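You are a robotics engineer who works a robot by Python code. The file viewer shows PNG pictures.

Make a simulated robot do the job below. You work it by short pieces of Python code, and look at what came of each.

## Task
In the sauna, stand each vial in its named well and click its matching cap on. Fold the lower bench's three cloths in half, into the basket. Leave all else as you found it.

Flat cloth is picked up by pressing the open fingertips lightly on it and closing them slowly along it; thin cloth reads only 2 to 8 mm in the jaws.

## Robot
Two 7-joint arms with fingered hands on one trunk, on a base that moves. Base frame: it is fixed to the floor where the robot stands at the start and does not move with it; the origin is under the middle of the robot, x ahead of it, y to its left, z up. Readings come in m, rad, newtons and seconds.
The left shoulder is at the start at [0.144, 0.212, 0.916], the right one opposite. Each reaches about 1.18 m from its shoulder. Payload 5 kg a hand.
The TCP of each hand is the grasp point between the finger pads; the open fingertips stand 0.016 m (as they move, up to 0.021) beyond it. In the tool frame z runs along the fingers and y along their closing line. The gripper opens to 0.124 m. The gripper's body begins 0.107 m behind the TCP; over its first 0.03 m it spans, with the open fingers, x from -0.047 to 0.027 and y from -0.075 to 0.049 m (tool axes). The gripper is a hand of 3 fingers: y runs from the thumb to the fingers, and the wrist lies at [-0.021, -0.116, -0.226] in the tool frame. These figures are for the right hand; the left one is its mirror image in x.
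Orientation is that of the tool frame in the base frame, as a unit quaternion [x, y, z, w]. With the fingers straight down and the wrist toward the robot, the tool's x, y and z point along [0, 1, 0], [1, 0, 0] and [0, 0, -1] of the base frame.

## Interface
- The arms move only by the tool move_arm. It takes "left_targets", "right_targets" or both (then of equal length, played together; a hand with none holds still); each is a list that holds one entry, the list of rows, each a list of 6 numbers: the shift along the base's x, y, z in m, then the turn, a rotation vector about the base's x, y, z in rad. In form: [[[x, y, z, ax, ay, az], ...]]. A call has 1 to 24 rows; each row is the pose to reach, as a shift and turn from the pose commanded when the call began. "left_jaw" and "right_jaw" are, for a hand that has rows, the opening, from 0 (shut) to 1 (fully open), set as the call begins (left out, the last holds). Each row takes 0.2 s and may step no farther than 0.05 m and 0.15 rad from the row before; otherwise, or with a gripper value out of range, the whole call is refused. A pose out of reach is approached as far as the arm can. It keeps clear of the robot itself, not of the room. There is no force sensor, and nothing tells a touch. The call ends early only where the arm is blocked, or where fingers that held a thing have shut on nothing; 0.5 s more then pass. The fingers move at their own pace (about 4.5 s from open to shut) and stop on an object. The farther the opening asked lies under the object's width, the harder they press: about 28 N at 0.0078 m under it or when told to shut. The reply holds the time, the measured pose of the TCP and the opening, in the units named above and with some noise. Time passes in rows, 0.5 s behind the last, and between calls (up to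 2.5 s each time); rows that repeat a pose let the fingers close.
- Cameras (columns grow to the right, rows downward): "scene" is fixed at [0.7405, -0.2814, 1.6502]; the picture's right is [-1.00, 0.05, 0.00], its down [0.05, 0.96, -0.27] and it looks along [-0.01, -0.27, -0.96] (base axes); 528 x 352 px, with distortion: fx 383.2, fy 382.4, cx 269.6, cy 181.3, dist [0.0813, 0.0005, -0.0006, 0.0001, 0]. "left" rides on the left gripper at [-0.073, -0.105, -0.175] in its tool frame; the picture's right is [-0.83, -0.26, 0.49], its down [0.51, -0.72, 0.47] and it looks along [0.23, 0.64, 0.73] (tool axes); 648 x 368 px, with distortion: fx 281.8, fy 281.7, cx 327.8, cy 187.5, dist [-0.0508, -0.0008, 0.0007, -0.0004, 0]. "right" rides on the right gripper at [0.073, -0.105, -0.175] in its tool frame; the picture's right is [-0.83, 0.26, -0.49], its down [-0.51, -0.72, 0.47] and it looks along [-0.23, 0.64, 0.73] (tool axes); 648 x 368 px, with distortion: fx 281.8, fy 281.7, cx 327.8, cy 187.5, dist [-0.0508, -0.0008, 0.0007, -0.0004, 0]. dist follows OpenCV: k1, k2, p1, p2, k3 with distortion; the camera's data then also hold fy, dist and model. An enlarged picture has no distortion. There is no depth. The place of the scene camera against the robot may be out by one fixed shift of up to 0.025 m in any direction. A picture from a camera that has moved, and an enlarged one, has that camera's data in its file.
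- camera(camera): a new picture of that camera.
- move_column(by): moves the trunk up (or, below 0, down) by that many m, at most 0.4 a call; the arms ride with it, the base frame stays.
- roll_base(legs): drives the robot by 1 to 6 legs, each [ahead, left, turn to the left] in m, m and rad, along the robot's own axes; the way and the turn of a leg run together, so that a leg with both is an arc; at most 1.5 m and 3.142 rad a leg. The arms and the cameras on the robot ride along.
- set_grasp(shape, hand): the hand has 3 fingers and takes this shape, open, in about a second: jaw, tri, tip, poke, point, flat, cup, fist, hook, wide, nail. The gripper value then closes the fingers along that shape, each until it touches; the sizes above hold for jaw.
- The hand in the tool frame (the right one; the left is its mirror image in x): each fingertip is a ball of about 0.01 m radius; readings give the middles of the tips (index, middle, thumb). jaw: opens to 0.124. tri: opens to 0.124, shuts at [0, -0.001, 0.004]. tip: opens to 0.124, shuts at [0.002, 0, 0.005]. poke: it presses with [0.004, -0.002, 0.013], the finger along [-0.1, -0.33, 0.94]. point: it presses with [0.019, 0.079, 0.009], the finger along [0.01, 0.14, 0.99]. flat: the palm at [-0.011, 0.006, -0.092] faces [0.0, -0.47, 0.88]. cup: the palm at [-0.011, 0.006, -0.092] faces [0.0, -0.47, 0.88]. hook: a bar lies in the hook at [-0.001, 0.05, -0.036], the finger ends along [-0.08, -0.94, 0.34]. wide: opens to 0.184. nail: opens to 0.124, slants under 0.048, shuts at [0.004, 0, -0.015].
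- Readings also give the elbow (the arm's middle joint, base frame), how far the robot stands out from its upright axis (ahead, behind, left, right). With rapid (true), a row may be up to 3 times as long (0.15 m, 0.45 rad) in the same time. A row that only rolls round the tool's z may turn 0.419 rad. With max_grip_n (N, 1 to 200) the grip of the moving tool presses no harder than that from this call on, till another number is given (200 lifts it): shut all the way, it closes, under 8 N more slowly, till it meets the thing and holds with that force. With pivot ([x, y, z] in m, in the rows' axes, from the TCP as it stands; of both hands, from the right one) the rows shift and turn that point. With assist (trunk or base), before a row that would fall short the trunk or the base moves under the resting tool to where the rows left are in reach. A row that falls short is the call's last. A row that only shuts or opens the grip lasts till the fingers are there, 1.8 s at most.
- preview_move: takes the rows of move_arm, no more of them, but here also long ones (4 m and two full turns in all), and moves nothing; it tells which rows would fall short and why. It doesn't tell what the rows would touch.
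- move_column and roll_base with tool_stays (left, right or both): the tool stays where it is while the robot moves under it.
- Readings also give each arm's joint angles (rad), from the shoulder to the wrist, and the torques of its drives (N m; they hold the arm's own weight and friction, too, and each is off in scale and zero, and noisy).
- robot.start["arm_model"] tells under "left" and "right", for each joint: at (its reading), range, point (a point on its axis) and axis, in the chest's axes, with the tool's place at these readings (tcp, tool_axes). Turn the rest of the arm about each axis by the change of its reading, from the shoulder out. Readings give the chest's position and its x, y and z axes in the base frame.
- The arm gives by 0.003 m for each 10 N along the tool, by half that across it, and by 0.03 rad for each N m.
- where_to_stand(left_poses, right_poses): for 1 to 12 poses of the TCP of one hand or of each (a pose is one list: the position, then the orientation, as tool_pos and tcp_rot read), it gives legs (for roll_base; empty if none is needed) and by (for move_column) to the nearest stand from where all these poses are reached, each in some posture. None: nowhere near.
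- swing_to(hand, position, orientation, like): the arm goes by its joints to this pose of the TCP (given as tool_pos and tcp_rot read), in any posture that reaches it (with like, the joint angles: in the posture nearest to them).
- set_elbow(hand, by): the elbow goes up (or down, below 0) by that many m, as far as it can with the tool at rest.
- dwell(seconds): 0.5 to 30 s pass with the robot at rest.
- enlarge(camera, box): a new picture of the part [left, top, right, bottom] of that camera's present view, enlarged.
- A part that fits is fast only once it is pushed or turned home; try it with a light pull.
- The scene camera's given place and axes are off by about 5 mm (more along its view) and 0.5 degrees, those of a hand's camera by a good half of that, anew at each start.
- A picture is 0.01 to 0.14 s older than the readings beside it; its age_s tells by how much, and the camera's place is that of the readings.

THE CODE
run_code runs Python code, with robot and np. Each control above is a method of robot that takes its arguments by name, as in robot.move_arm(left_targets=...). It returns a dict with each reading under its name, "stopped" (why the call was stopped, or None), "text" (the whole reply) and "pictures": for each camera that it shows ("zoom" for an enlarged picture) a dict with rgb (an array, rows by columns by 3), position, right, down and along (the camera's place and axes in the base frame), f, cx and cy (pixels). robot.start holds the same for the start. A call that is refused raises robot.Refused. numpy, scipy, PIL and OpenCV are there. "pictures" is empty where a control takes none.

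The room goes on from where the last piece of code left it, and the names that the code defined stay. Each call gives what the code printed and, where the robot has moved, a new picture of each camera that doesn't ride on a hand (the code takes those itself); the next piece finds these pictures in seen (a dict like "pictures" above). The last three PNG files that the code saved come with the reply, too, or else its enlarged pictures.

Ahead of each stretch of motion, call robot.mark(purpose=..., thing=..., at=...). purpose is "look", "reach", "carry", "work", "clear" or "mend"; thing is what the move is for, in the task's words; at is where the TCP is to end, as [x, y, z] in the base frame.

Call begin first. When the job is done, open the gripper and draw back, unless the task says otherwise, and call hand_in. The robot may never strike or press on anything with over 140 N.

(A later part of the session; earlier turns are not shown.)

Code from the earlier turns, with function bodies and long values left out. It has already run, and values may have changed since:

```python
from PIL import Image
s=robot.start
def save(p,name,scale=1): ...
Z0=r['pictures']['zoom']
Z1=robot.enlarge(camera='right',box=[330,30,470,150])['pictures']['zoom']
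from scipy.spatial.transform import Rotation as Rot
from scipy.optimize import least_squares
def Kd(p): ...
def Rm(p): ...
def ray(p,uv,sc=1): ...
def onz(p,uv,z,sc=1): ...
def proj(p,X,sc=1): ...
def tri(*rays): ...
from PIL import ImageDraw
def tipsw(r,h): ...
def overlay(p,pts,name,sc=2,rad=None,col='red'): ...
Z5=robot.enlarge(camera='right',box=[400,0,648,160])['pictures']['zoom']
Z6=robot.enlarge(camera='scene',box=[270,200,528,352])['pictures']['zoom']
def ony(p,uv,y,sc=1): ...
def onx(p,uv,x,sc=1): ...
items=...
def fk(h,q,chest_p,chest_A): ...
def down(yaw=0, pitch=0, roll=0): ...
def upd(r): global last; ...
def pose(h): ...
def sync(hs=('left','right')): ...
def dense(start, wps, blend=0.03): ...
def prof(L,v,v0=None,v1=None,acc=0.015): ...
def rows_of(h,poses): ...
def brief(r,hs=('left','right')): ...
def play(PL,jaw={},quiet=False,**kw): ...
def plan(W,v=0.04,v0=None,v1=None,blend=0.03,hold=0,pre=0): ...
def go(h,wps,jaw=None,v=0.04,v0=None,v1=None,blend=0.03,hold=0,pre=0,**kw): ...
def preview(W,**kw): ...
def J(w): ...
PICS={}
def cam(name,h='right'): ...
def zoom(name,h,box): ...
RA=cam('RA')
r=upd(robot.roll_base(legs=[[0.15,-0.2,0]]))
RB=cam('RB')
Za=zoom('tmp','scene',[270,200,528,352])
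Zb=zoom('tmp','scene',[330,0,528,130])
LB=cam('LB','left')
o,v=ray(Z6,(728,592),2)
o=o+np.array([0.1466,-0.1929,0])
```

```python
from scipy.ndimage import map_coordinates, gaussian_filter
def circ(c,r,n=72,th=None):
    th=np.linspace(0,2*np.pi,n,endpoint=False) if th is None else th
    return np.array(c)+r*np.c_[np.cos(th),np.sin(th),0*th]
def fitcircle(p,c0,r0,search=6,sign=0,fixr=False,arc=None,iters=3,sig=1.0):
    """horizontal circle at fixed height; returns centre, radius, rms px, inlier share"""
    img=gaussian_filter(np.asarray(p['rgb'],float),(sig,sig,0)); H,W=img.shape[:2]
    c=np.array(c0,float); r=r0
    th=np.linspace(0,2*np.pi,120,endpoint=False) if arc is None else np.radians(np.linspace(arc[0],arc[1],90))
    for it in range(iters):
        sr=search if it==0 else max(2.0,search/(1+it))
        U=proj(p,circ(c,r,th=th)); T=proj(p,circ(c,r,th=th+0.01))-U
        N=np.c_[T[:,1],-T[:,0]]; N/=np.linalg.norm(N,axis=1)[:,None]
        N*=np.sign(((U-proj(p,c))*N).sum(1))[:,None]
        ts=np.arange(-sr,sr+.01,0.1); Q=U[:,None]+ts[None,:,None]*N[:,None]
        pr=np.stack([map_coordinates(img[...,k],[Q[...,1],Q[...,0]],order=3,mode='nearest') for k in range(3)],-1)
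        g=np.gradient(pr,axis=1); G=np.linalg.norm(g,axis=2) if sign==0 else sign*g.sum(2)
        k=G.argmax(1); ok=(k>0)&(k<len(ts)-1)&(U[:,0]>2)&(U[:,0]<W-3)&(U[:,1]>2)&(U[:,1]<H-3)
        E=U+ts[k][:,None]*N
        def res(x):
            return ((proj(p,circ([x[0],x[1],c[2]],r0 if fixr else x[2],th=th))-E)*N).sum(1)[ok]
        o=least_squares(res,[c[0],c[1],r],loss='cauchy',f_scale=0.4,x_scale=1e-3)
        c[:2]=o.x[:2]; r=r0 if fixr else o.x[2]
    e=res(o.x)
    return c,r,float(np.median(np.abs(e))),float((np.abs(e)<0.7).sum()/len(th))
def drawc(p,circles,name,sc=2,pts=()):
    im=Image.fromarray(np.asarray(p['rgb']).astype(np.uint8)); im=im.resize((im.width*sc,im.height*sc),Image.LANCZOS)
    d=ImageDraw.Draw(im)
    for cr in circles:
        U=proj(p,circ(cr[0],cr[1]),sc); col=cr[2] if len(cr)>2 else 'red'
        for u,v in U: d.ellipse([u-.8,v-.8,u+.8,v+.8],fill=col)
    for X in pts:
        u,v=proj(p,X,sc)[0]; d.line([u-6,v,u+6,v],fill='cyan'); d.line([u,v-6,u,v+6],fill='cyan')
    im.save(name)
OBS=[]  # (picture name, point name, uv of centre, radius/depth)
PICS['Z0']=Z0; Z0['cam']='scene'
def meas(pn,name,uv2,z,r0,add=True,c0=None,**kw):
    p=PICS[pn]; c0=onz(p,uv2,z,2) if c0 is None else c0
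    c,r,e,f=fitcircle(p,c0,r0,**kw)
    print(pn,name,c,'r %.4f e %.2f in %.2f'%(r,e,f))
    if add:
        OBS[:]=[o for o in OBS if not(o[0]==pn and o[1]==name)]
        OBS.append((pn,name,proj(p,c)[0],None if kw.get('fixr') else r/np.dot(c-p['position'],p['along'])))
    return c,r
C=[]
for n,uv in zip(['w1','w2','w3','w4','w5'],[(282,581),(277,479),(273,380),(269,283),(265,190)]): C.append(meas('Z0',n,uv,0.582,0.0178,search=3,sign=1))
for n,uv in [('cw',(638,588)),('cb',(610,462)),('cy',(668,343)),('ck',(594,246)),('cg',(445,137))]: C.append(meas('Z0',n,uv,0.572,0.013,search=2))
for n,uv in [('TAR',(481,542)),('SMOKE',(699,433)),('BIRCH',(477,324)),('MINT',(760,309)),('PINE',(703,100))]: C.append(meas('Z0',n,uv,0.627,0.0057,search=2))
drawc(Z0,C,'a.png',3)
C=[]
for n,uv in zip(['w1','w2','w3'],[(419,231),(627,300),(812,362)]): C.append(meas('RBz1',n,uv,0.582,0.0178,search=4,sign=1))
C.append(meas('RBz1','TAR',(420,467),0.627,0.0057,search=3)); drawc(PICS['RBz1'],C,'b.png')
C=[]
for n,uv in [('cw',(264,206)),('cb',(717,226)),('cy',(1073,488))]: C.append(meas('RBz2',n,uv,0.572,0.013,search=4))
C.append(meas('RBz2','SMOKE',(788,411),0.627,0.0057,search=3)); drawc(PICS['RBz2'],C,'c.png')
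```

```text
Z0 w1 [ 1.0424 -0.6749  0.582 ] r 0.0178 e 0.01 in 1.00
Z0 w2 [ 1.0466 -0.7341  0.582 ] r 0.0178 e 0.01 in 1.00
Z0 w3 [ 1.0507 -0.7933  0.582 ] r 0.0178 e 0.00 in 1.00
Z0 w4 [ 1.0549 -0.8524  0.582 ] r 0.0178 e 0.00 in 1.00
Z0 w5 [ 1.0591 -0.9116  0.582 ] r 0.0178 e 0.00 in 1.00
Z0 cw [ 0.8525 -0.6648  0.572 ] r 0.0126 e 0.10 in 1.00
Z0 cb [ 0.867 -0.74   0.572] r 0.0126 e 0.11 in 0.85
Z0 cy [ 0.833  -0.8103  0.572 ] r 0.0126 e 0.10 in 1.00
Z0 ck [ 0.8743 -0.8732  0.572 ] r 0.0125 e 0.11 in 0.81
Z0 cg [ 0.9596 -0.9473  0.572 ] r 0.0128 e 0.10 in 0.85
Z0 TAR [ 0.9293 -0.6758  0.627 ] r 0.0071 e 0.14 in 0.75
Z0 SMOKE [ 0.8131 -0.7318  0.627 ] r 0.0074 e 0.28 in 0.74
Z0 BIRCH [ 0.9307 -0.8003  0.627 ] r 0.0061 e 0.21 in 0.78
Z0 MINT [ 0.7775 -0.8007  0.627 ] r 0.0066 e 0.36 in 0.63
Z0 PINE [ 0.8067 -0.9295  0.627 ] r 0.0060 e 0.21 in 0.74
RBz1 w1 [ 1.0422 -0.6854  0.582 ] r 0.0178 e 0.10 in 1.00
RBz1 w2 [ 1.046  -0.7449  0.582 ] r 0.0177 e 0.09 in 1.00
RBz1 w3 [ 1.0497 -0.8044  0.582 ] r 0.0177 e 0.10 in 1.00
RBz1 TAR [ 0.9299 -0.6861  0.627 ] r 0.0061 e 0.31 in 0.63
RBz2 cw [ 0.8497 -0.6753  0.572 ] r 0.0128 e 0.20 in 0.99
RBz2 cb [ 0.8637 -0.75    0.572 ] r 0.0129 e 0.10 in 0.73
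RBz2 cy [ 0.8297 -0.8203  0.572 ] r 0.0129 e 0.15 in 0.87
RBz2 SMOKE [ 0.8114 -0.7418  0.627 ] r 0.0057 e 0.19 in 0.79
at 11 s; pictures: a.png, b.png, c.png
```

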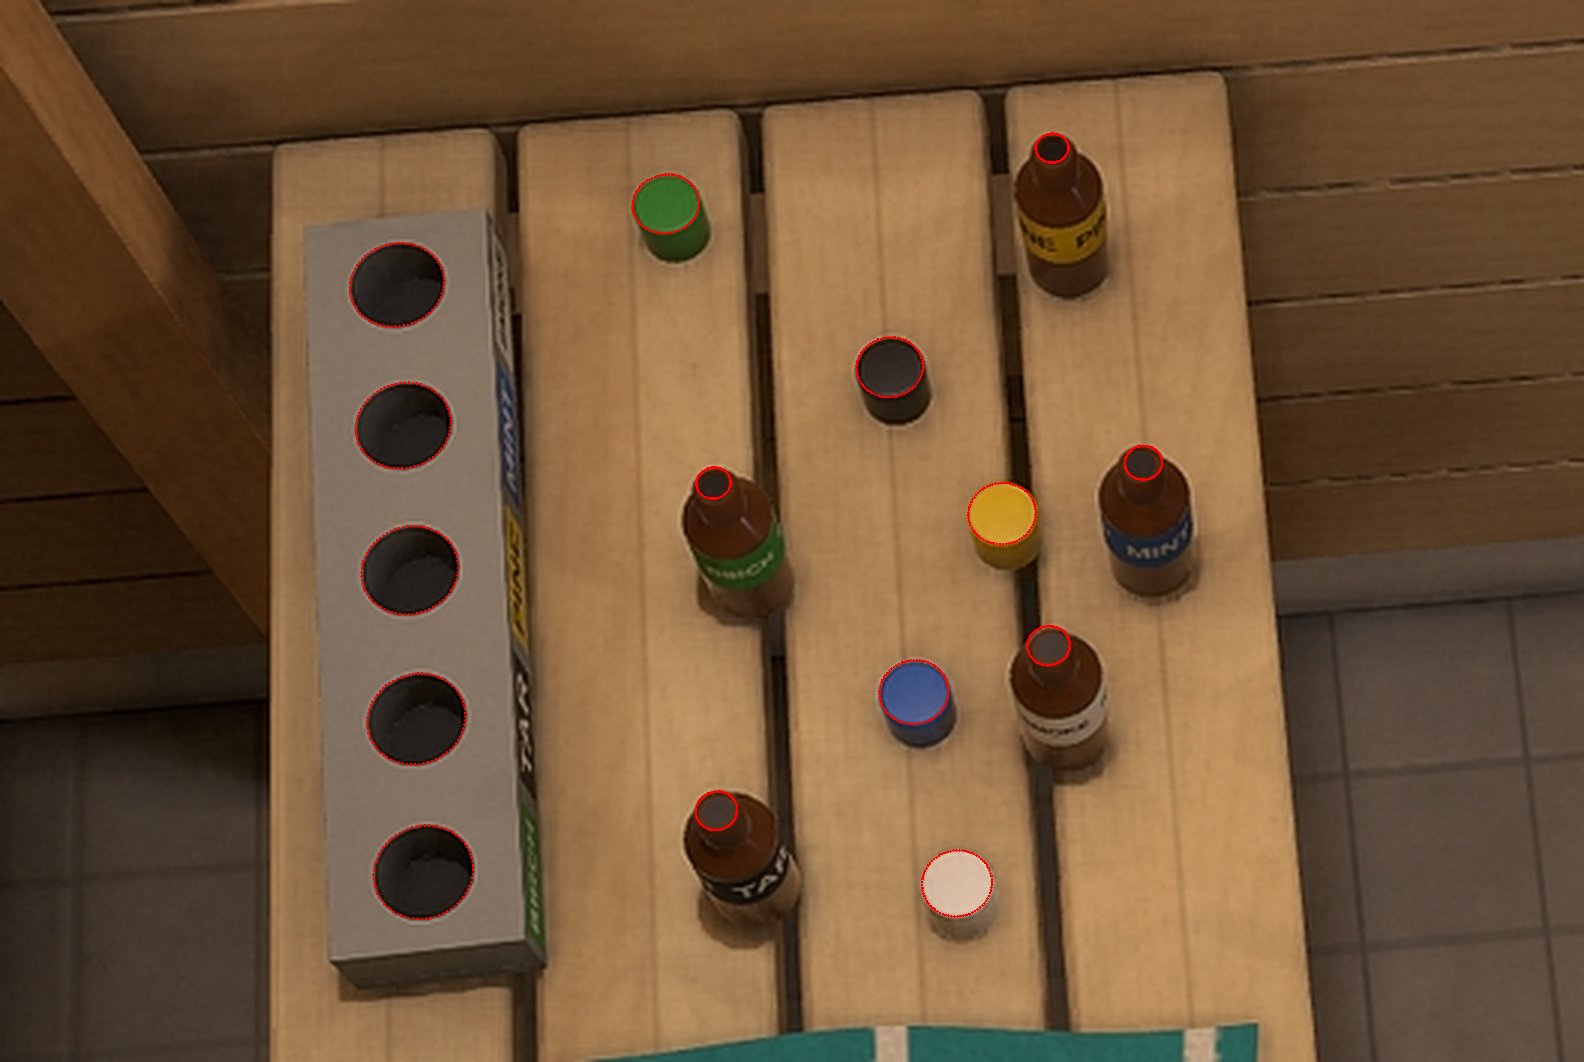

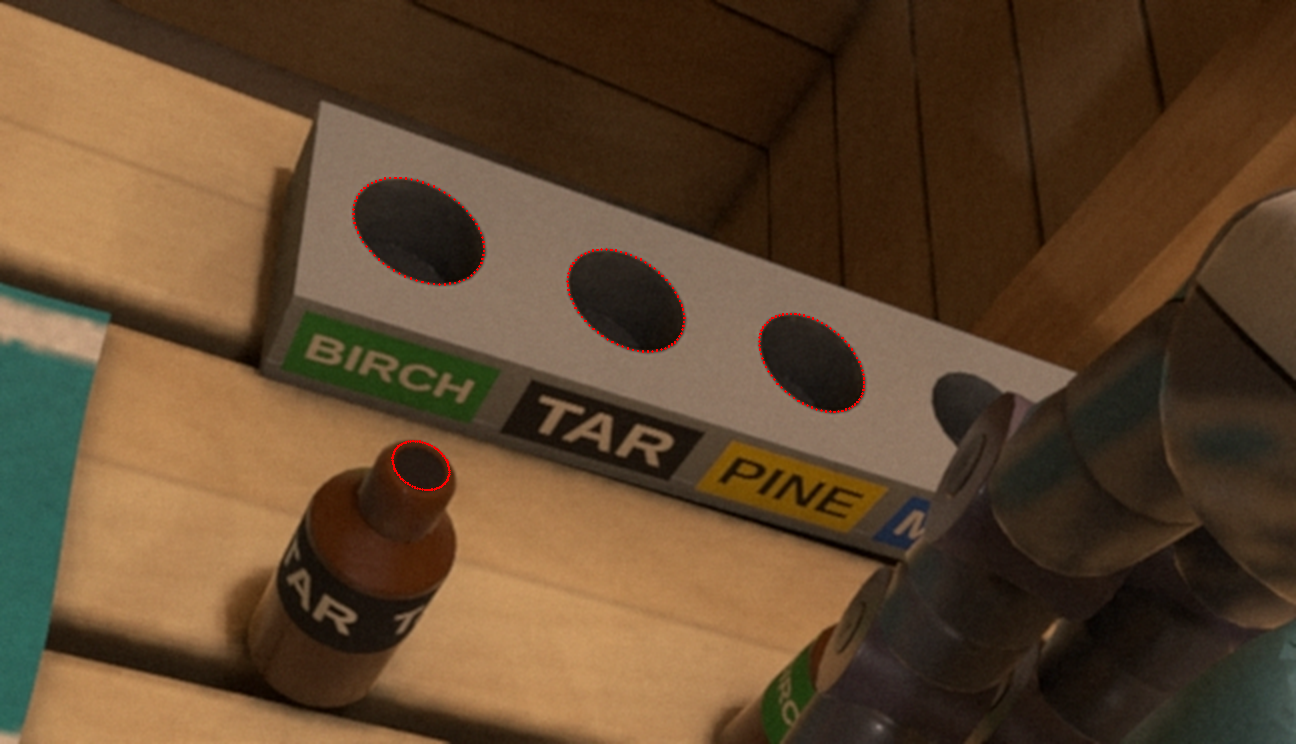

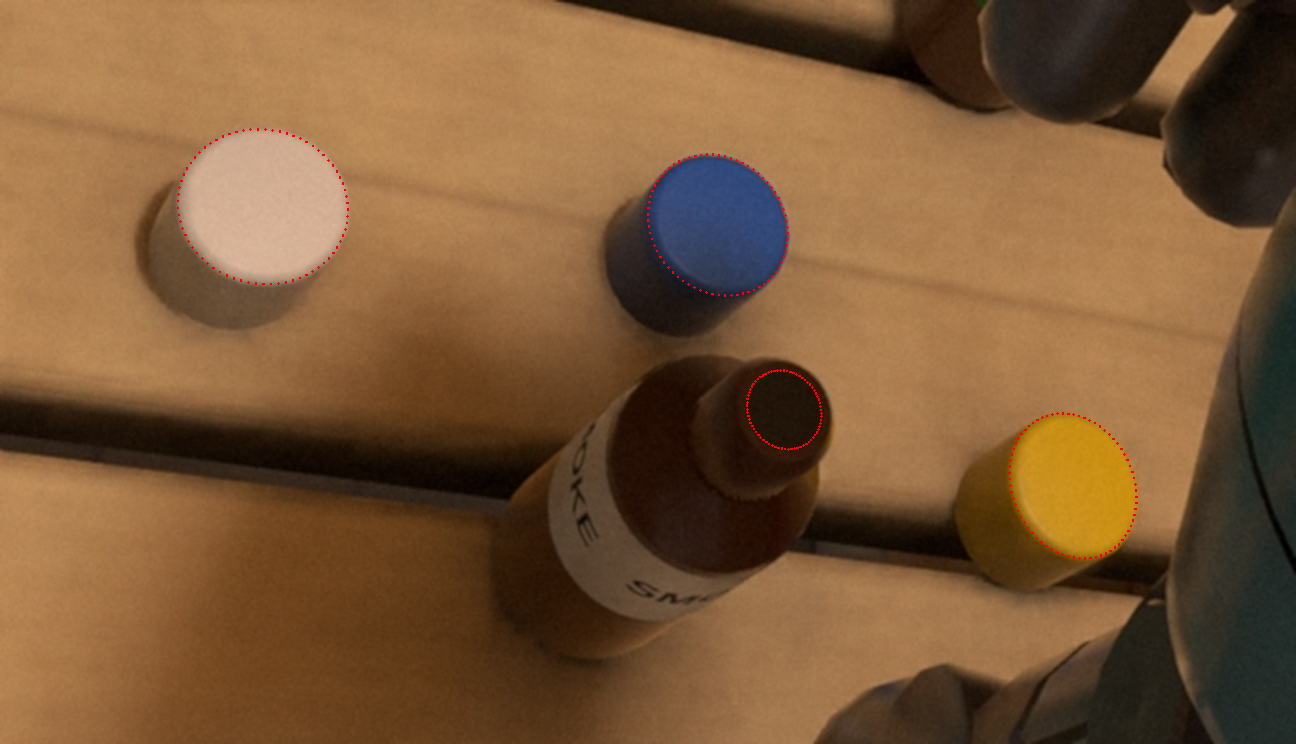

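```python
SOFF=np.array([-0.002,-0.0104,0])
P={k:onz(Z0,uv,z,2)+SOFF for k,(uv,z) in items.items()}
P['SMOKE']=np.array([0.8114,-0.7418,0.627])
YAW=-0.3
GV=np.array([-0.0035,0,0])
def tcp_for(c,z,R,off=GV):
    t=np.array([c[0],c[1],z])-R.apply(off); return t
robot.mark(purpose='reach',thing='SMOKE vial',at=list(tcp_for(P['SMOKE'],0.601,down(YAW))))
r=upd(robot.set_elbow(hand='right',by=-0.18)); brief(r,['right']); print(r['stands out'],r['right_joint angles'])
r=go('right',[(tcp_for(P['SMOKE'],0.70,down(YAW)),down(YAW)),(tcp_for(P['SMOKE'],0.655,down(YAW)),)])
RC=cam('RC'); save(RC,'a.png',2)
def zoomat(name,h,X,half=54):
    p=cam(name+'_full',h); u,v=proj(p,X)[0]; H,W=p['rgb'].shape[:2]; hv=half*H/W
    u=np.clip(u,half,W-half); v=np.clip(v,hv,H-hv)
    return zoom(name,h,[u-half,v-hv,u+half,v+hv])
p=zoomat('RCz1','right',P['SMOKE']-[0,0,0.03],80); save(p,'b.png',2)
```

```text
right pos [ 0.7753 -0.7235  0.7403] cmd [ 0.7757 -0.7238  0.7394] ypr [-0.301  0.002  0.001] w 0.0601 elbow [0.319, -0.836, 0.711]
t 13.6 stopped None base [0.148, -0.1945, -0.001] chest [0.2756, -0.1922, 0.9309]
[0.91, 0.3, 0.41, 0.74] [0.77, 1.093, 0.468, 2.201, 0.97, -1.688, 0.592]
right pos [ 0.8115 -0.7379  0.6561] cmd [ 0.8124 -0.7385  0.655 ] ypr [-0.301  0.002  0.001] w 0.0601 elbow [0.311, -0.822, 0.683]
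t 15.1 stopped None base [0.148, -0.1945, -0.001] chest [0.2758, -0.1923, 0.9308]
at 15 s; pictures: scene, a.png, b.png
```

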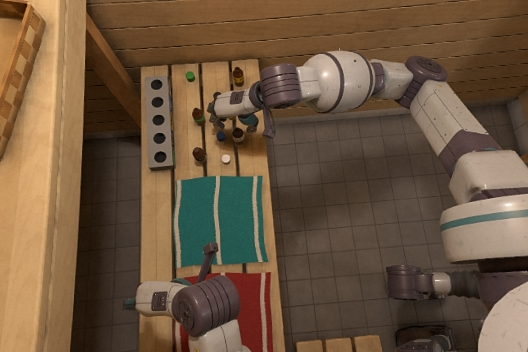

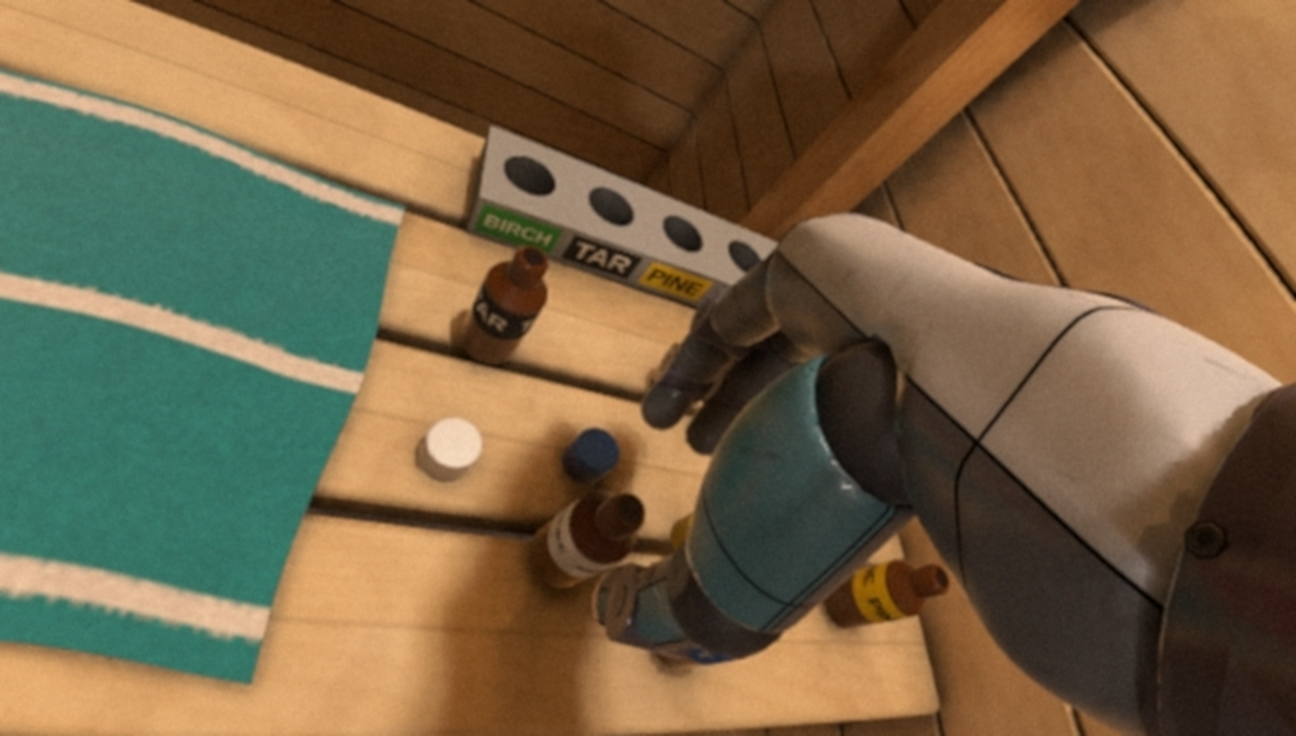

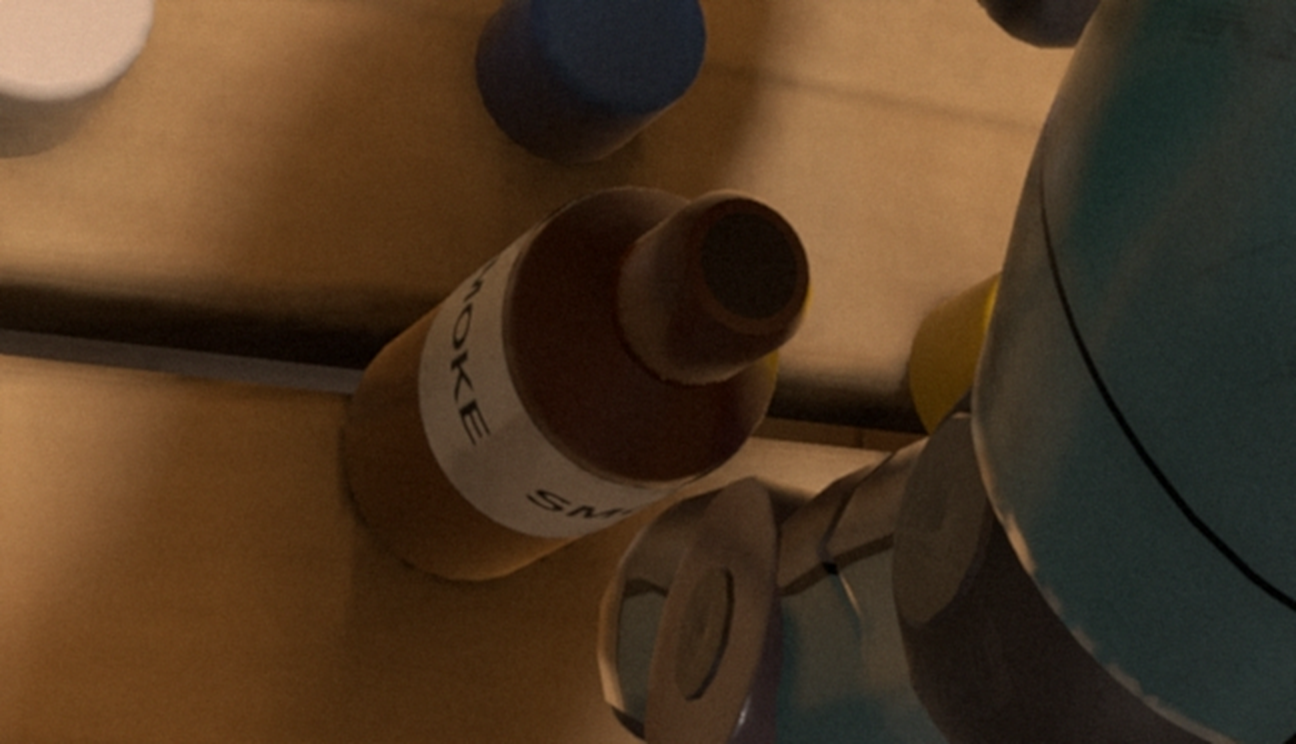

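```python
W0={'w%d'%(i+1):np.array([1.0422+0.0038*i,-0.6854-0.0595*i,0.582]) for i in range(5)}
p=zoomat('RCz2','right',W0['w2'],75)
C=[meas('RCz2',n,None,None,0.0178,c0=W0[n],search=8,sign=1) for n in ('w1','w2','w3')]
C.append(meas('RCz2','TAR',None,None,0.0057,c0=[0.9299,-0.6861,0.627],search=3,sign=1,fixr=True))
drawc(p,C,'a.png')
p=zoomat('RCz3','right',[0.856,-0.71,0.57],70)
C=[meas('RCz3','cw',None,None,0.0128,c0=[0.8497,-0.6753,0.572],search=6),meas('RCz3','cb',None,None,0.0128,c0=[0.8637,-0.75,0.572],search=6)]
c,_=meas('RCz1','SMOKE',(750,265),0.627,0.0057,search=3,sign=1)
def vialc(c,zb,h=0.077): return [((c[0],c[1],zb),0.0163),((c[0],c[1],zb+0.034),0.0165,'yellow'),((c[0],c[1],zb+0.055),0.0163),((c[0],c[1],zb+0.062),0.009,'lime'),((c[0],c[1],zb+h),0.0057,'cyan')]
drawc(PICS['RCz1'],vialc(c,0.55),'b.png')
PICS['Z1']=Z1; Z1['cam']='right'; Z1['rd']=dict(s)
for n in W0: meas('Z1',n,dict(w1=(485,184),w2=(595,266),w3=(698,342),w4=(798,414),w5=(893,483))[n],0.582,0.0178,search=3,sign=1)
meas('Z1','cw',(365,430),0.572,0.0128,search=2)
for n,uv in [('TAR',(481,542)),('SMOKE',(699,433)),('BIRCH',(477,324)),('MINT',(760,309)),('PINE',(703,100))]: OBS[:]=[o for o in OBS if not(o[0]=='Z0' and o[1]==n)]
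C=[meas('SZ2','TAR',(673,384),0.627,0.0057,search=2,fixr=True)]
C=[meas('SZ4','SMOKE',(564,215),0.627,0.0057,search=2,fixr=True),meas('SZ4','TAR',(73,457),0.627,0.0057,search=2,fixr=True)]
C=[meas('SZ3',n,None,None,0.0057,c0=P[n]-SOFF,search=3,fixr=True) for n in ('PINE','MINT','BIRCH')]
drawc(PICS['SZ3'],C,'c.png')
```

```text
RCz2 w1 [ 1.0427 -0.6847  0.582 ] r 0.0180 e 0.93 in 0.23
RCz2 w2 [ 1.0462 -0.7456  0.582 ] r 0.0179 e 1.08 in 0.28
RCz2 w3 [ 1.0518 -0.7994  0.582 ] r 0.0175 e 0.13 in 0.42
RCz2 TAR [ 0.9295 -0.6862  0.627 ] r 0.0057 e 0.78 in 0.21
RCz3 cw [ 0.8499 -0.6754  0.572 ] r 0.0128 e 0.74 in 0.30
RCz3 cb [ 0.8637 -0.7498  0.572 ] r 0.0127 e 0.46 in 0.35
RCz1 SMOKE [ 0.8134 -0.739   0.627 ] r 0.0057 e 0.19 in 0.96
Z1 w1 [ 1.0446 -0.6802  0.582 ] r 0.0171 e 0.10 in 0.88
Z1 w2 [ 1.0475 -0.7389  0.582 ] r 0.0172 e 0.10 in 1.00
Z1 w3 [ 1.0505 -0.7973  0.582 ] r 0.0171 e 0.11 in 1.00
Z1 w4 [ 1.0534 -0.8555  0.582 ] r 0.0171 e 0.11 in 0.88
Z1 w5 [ 1.0564 -0.9136  0.582 ] r 0.0171 e 0.15 in 1.00
Z1 cw [ 0.851  -0.6712  0.572 ] r 0.0127 e 0.21 in 1.00
SZ2 TAR [ 0.929  -0.6756  0.627 ] r 0.0057 e 0.20 in 0.64
SZ4 SMOKE [ 0.8124 -0.7312  0.627 ] r 0.0057 e 0.20 in 0.71
SZ4 TAR [ 0.9289 -0.6754  0.627 ] r 0.0057 e 0.19 in 0.74
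SZ3 PINE [ 0.8064 -0.9284  0.627 ] r 0.0057 e 0.10 in 0.66
SZ3 MINT [ 0.7788 -0.8017  0.627 ] r 0.0057 e 0.54 in 0.38
SZ3 BIRCH [ 0.9303 -0.7991  0.627 ] r 0.0057 e 0.11 in 0.62
at 15 s; pictures: a.png, b.png, c.png
```

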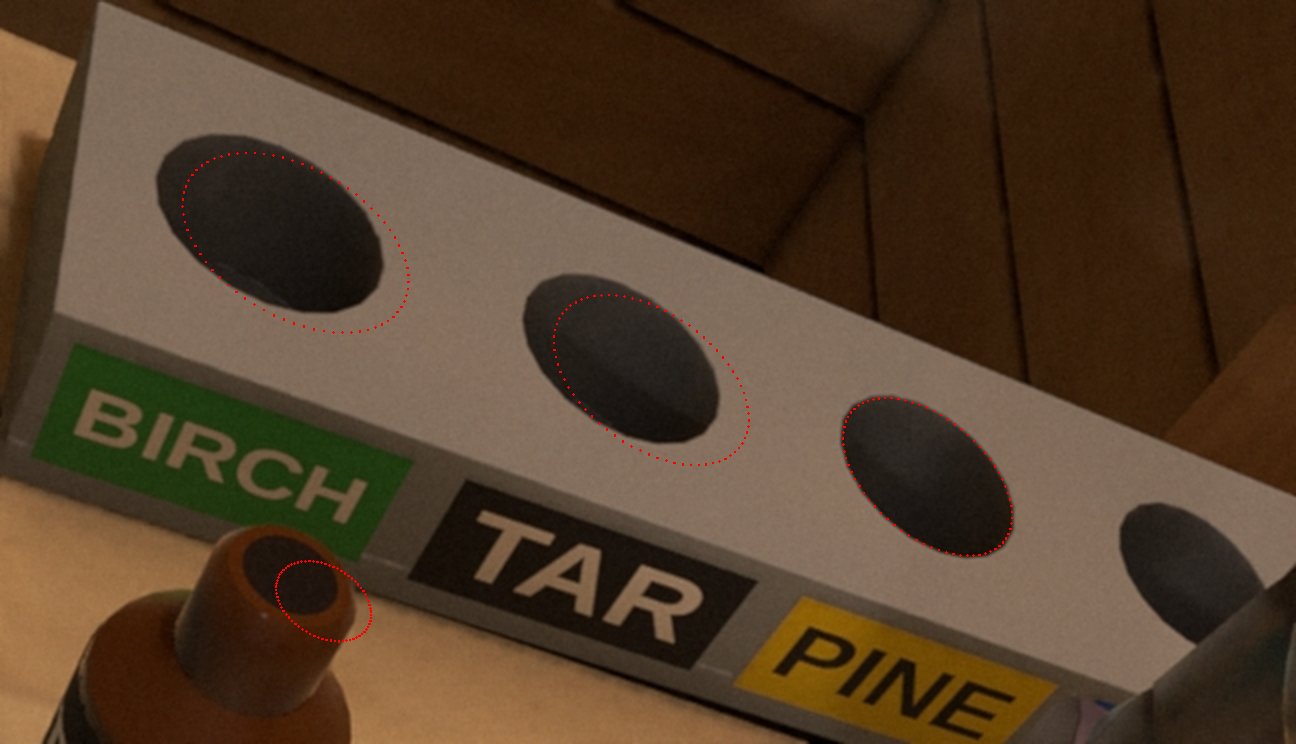

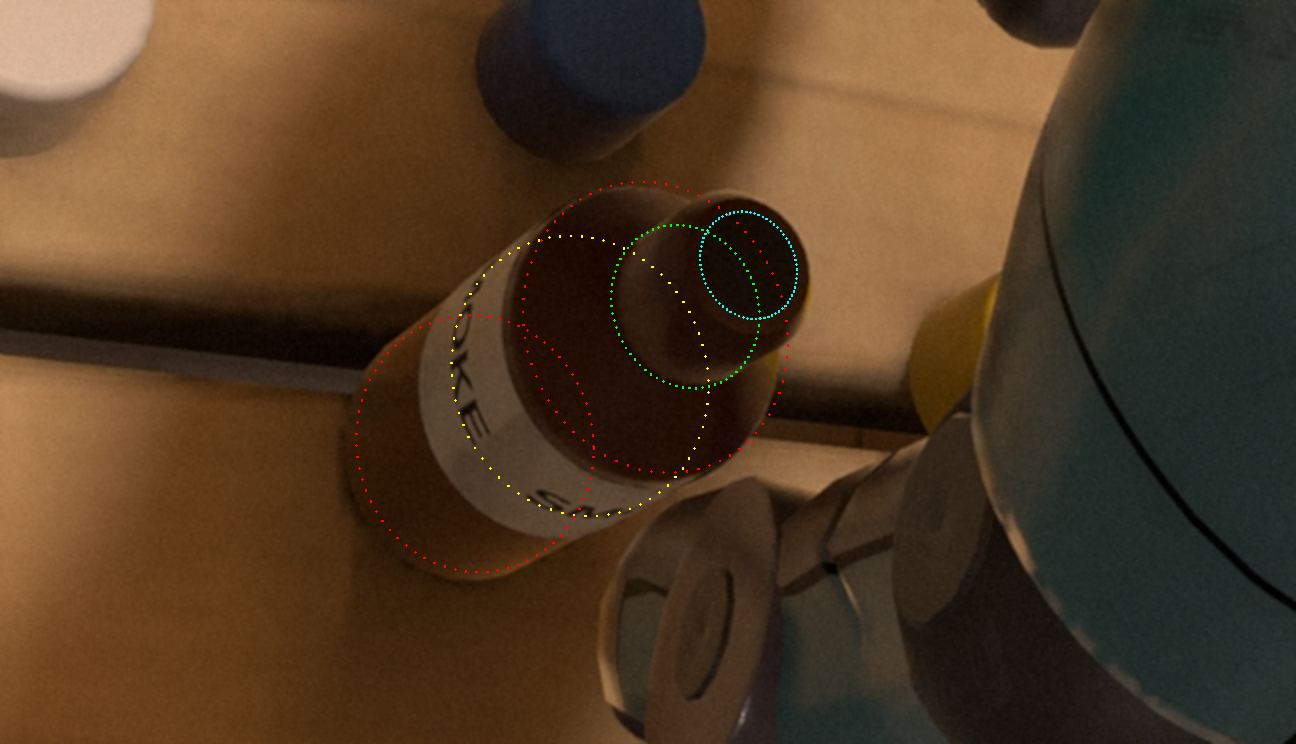

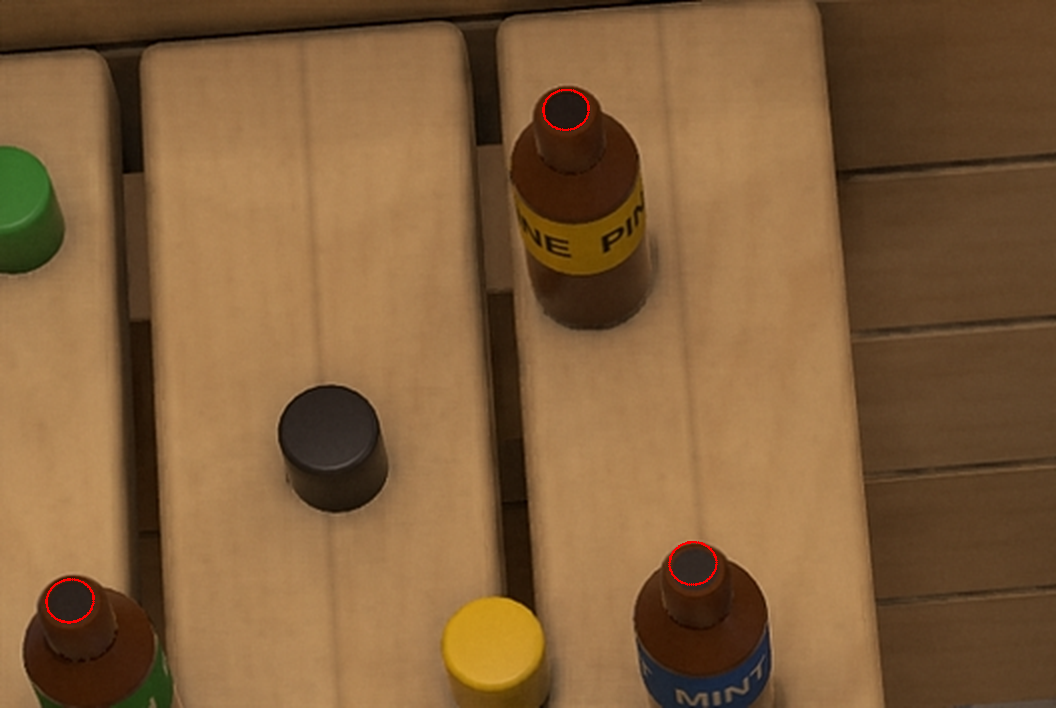

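```python
def coarse(p,c0,r,rng=0.008,step=0.0004,sign=0,arc=None):
    img=gaussian_filter(np.sqrt(np.asarray(p['rgb'],float)),(1.5,1.5,0))
    th=np.linspace(0,2*np.pi,60,endpoint=False) if arc is None else np.radians(np.linspace(arc[0],arc[1],45))
    U=proj(p,circ(c0,r,th=th)); T=proj(p,circ(c0,r,th=th+0.01))-U
    N=np.c_[T[:,1],-T[:,0]]; N/=np.linalg.norm(N,axis=1)[:,None]; N*=np.sign(((U-proj(p,c0))*N).sum(1))[:,None]
    Jx=(proj(p,circ(np.array(c0)+[.001,0,0],r,th=th))-U)/.001; Jy=(proj(p,circ(np.array(c0)+[0,.001,0],r,th=th))-U)/.001
    g=np.arange(-rng,rng+1e-9,step); DX,DY=np.meshgrid(g,g); D=np.c_[DX.ravel(),DY.ravel()]
    Q=U[None]+D[:,0,None,None]*Jx[None]+D[:,1,None,None]*Jy[None]
    def sm(Q): return np.stack([map_coordinates(img[...,k],[Q[...,1],Q[...,0]],order=1,mode='nearest') for k in range(3)],-1)
    d=sm(Q+2*N)-sm(Q-2*N)
    e=np.linalg.norm(d,axis=2) if sign==0 else np.clip(sign*d.sum(2),-1,None)
    sc=np.sign(e)*np.sqrt(np.abs(e)); k=sc.sum(1).argmax()
    return np.array(c0)+[D[k,0],D[k,1],0]
def meas2(pn,name,c0,r0,rng=0.008,sign=0,arc=None,search=3,**kw):
    c=coarse(PICS[pn],c0,r0,rng,sign=sign,arc=arc)
    return meas(pn,name,None,None,r0,c0=c,sign=sign,arc=arc,search=search,**kw)
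for n in ('w1','w2','w3'): meas2('RCz2',n,W0[n],0.0177,sign=1)
meas2('RCz2','TAR',[0.9299,-0.6861,0.627],0.0057,sign=1,fixr=True,rng=0.005)
meas2('RCz3','cw',[0.8497,-0.6753,0.572],0.0128,rng=0.005,sign=-1);meas2('RCz3','cb',[0.8637,-0.75,0.572],0.0128,rng=0.005)
OBS[:]=[o for o in OBS if not(o[0]=='SZ3' and o[1]=='MINT')]; OBS.append(('SZ3','MINT',(np.array([692,565])+.5)/2-.5,None))
def grp(pn): return 'scene' if PICS[pn]['cam']=='scene' else (PICS[pn]['cam'],PICS[pn]['rd']['t'])
def moved(p,d,piv=None):
    q=dict(p); R=Rot.from_rotvec(d[3:6]); piv=np.array(p['position']) if piv is None else piv
    q['position']=piv+R.apply(np.array(p['position'])-piv)+d[:3]
    for k in ('right','down','along'): q[k]=R.apply(p[k])
    return q
def kind(n): return 'w' if n[0]=='w' else ('c' if n[0]=='c' else 'v')
def BA(obs):
    G=sorted(set(grp(o[0]) for o in obs),key=str); names=sorted(set(o[1] for o in obs))
    init={**W0,**P}
    x0=np.r_[np.zeros(6*len(G)),np.concatenate([init[n][:2] for n in names]),0.582,0.572,0.627,0.0178,0.0128]
    def unpack(x):
        d={g:x[6*i:6*i+6] for i,g in enumerate(G)}; k=6*len(G); z=dict(w=x[-5],c=x[-4],v=x[-3])
        X={n:np.array([x[k+2*i],x[k+2*i+1],z[kind(n)]]) for i,n in enumerate(names)}
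        return d,X,dict(w=x[-2],c=x[-1])
    def res(x):
        d,X,rr=unpack(x); out=[]
        for pn,n,uv,ra in obs:
            q=moved(PICS[pn],d[grp(pn)]); dep=np.dot(X[n]-q['position'],q['along'])
            sg={'w':0.00012,'c':0.0003,'v':0.0003}[kind(n)]*q['f']/dep
            out+=list((proj(q,X[n])[0]-uv)/sg)
            if ra and kind(n)=='w': out.append((ra*dep-rr['w'])/0.0002)
        for g in G: out+=list(d[g][:3]/(0.015 if g=='scene' else 0.004))+list(d[g][3:]/(0.008 if g=='scene' else 0.006))
        out.append((rr['c']-0.0128)/0.001)
        return np.array(out)
    o=least_squares(res,x0,x_scale=1e-3,loss='soft_l1'); d,X,rr=unpack(o.x)
    print('rms',np.sqrt(np.mean(o.fun**2)),rr)
    return d,X,rr
D,XW,RR=BA(OBS)
for g in D: print(g,D[g])
for n in XW: print(n,XW[n])
```

```text
RCz2 w1 [ 1.0445 -0.6802  0.582 ] r 0.0179 e 0.19 in 1.00
RCz2 w2 [ 1.0482 -0.7398  0.582 ] r 0.0179 e 0.21 in 1.00
RCz2 w3 [ 1.0519 -0.7992  0.582 ] r 0.0178 e 0.29 in 1.00
RCz2 TAR [ 0.9316 -0.6819  0.627 ] r 0.0057 e 0.20 in 1.00
RCz3 cw [ 0.8514 -0.6714  0.572 ] r 0.0129 e 0.25 in 0.85
RCz3 cb [ 0.8654 -0.7458  0.572 ] r 0.0131 e 0.30 in 0.78
rms 0.550881355137932 {'w': np.float64(0.01733704213259077), 'c': np.float64(0.0128)}
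('right', 0.0) [-0.0008  0.0004  0.0001 -0.0078 -0.0041 -0.0011]
('right', 10.6) [ 0.001   0.0009 -0.0002 -0.0011 -0.0009  0.0049]
('right', 15.1) [-0.0005 -0.0005  0.0005 -0.0067 -0.0012 -0.0018]
scene [ 0.0039 -0.0162 -0.0063  0.0031  0.005  -0.0005]
BIRCH [ 0.9258 -0.8037  0.6351]
MINT [ 0.7771 -0.8061  0.6351]
PINE [ 0.8039 -0.9309  0.6351]
SMOKE [ 0.8101 -0.7373  0.6351]
TAR [ 0.9246 -0.6824  0.6351]
cb [ 0.8638 -0.7473  0.576 ]
cg [ 0.9552 -0.952   0.576 ]
ck [ 0.871  -0.8791  0.576 ]
cw [ 0.8497 -0.6734  0.576 ]
cy [ 0.8304 -0.817   0.576 ]
w1 [ 1.0363 -0.6818  0.5895]
w2 [ 1.0403 -0.7401  0.5895]
w3 [ 1.0443 -0.7983  0.5895]
w4 [ 1.0482 -0.8563  0.5895]
w5 [ 1.0523 -0.9145  0.5895]
at 15 s; pictures: none, as the robot has not moved
```

```python
r=go('right',[(tcp_for([0.8122,-0.7385],0.605,down(YAW)),)],v=0.02,jaw=J(0.05))
p=zoomat('RDz2','right',W0['w2'],75)
C=[meas2('RDz2',n,W0[n]+[0.002,0.005,0],0.0178,sign=1,rng=0.012) for n in ('w1','w2','w3')]
C.append(meas2('RDz2','TAR',[0.9316,-0.6819,0.627],0.0057,sign=1,fixr=True,rng=0.012))
drawc(p,C,'a.png')
p=zoomat('RDz3','right',[0.856,-0.70,0.57],75)
C=[meas2('RDz3','cw',[0.8514,-0.6714,0.572],0.0128,rng=0.006,sign=-1)]
drawc(p,C,'b.png')
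p=zoomat('RDz1','right',P['SMOKE']-[0,0,0.03],90); save(p,'c.png',2)
```

```text
right pos [ 0.813  -0.7345  0.6059] cmd [ 0.8132 -0.7352  0.605 ] ypr [-0.301  0.003  0.002] w 0.0488 elbow [0.2978, -0.8071, 0.657]
t 16.4 stopped None base [0.148, -0.1945, -0.001] chest [0.2752, -0.1922, 0.9314]
RDz2 w1 [ 1.0476 -0.6811  0.582 ] r 0.0180 e 0.29 in 0.97
RDz2 w2 [ 1.0512 -0.7411  0.582 ] r 0.0180 e 0.31 in 0.97
RDz2 w3 [ 1.0546 -0.8008  0.582 ] r 0.0179 e 0.30 in 0.97
RDz2 TAR [ 0.9348 -0.683   0.627 ] r 0.0057 e 0.19 in 1.00
RDz3 cw [ 0.8525 -0.6718  0.572 ] r 0.0130 e 0.40 in 0.79
at 16 s; pictures: scene, a.png, b.png, c.png
```

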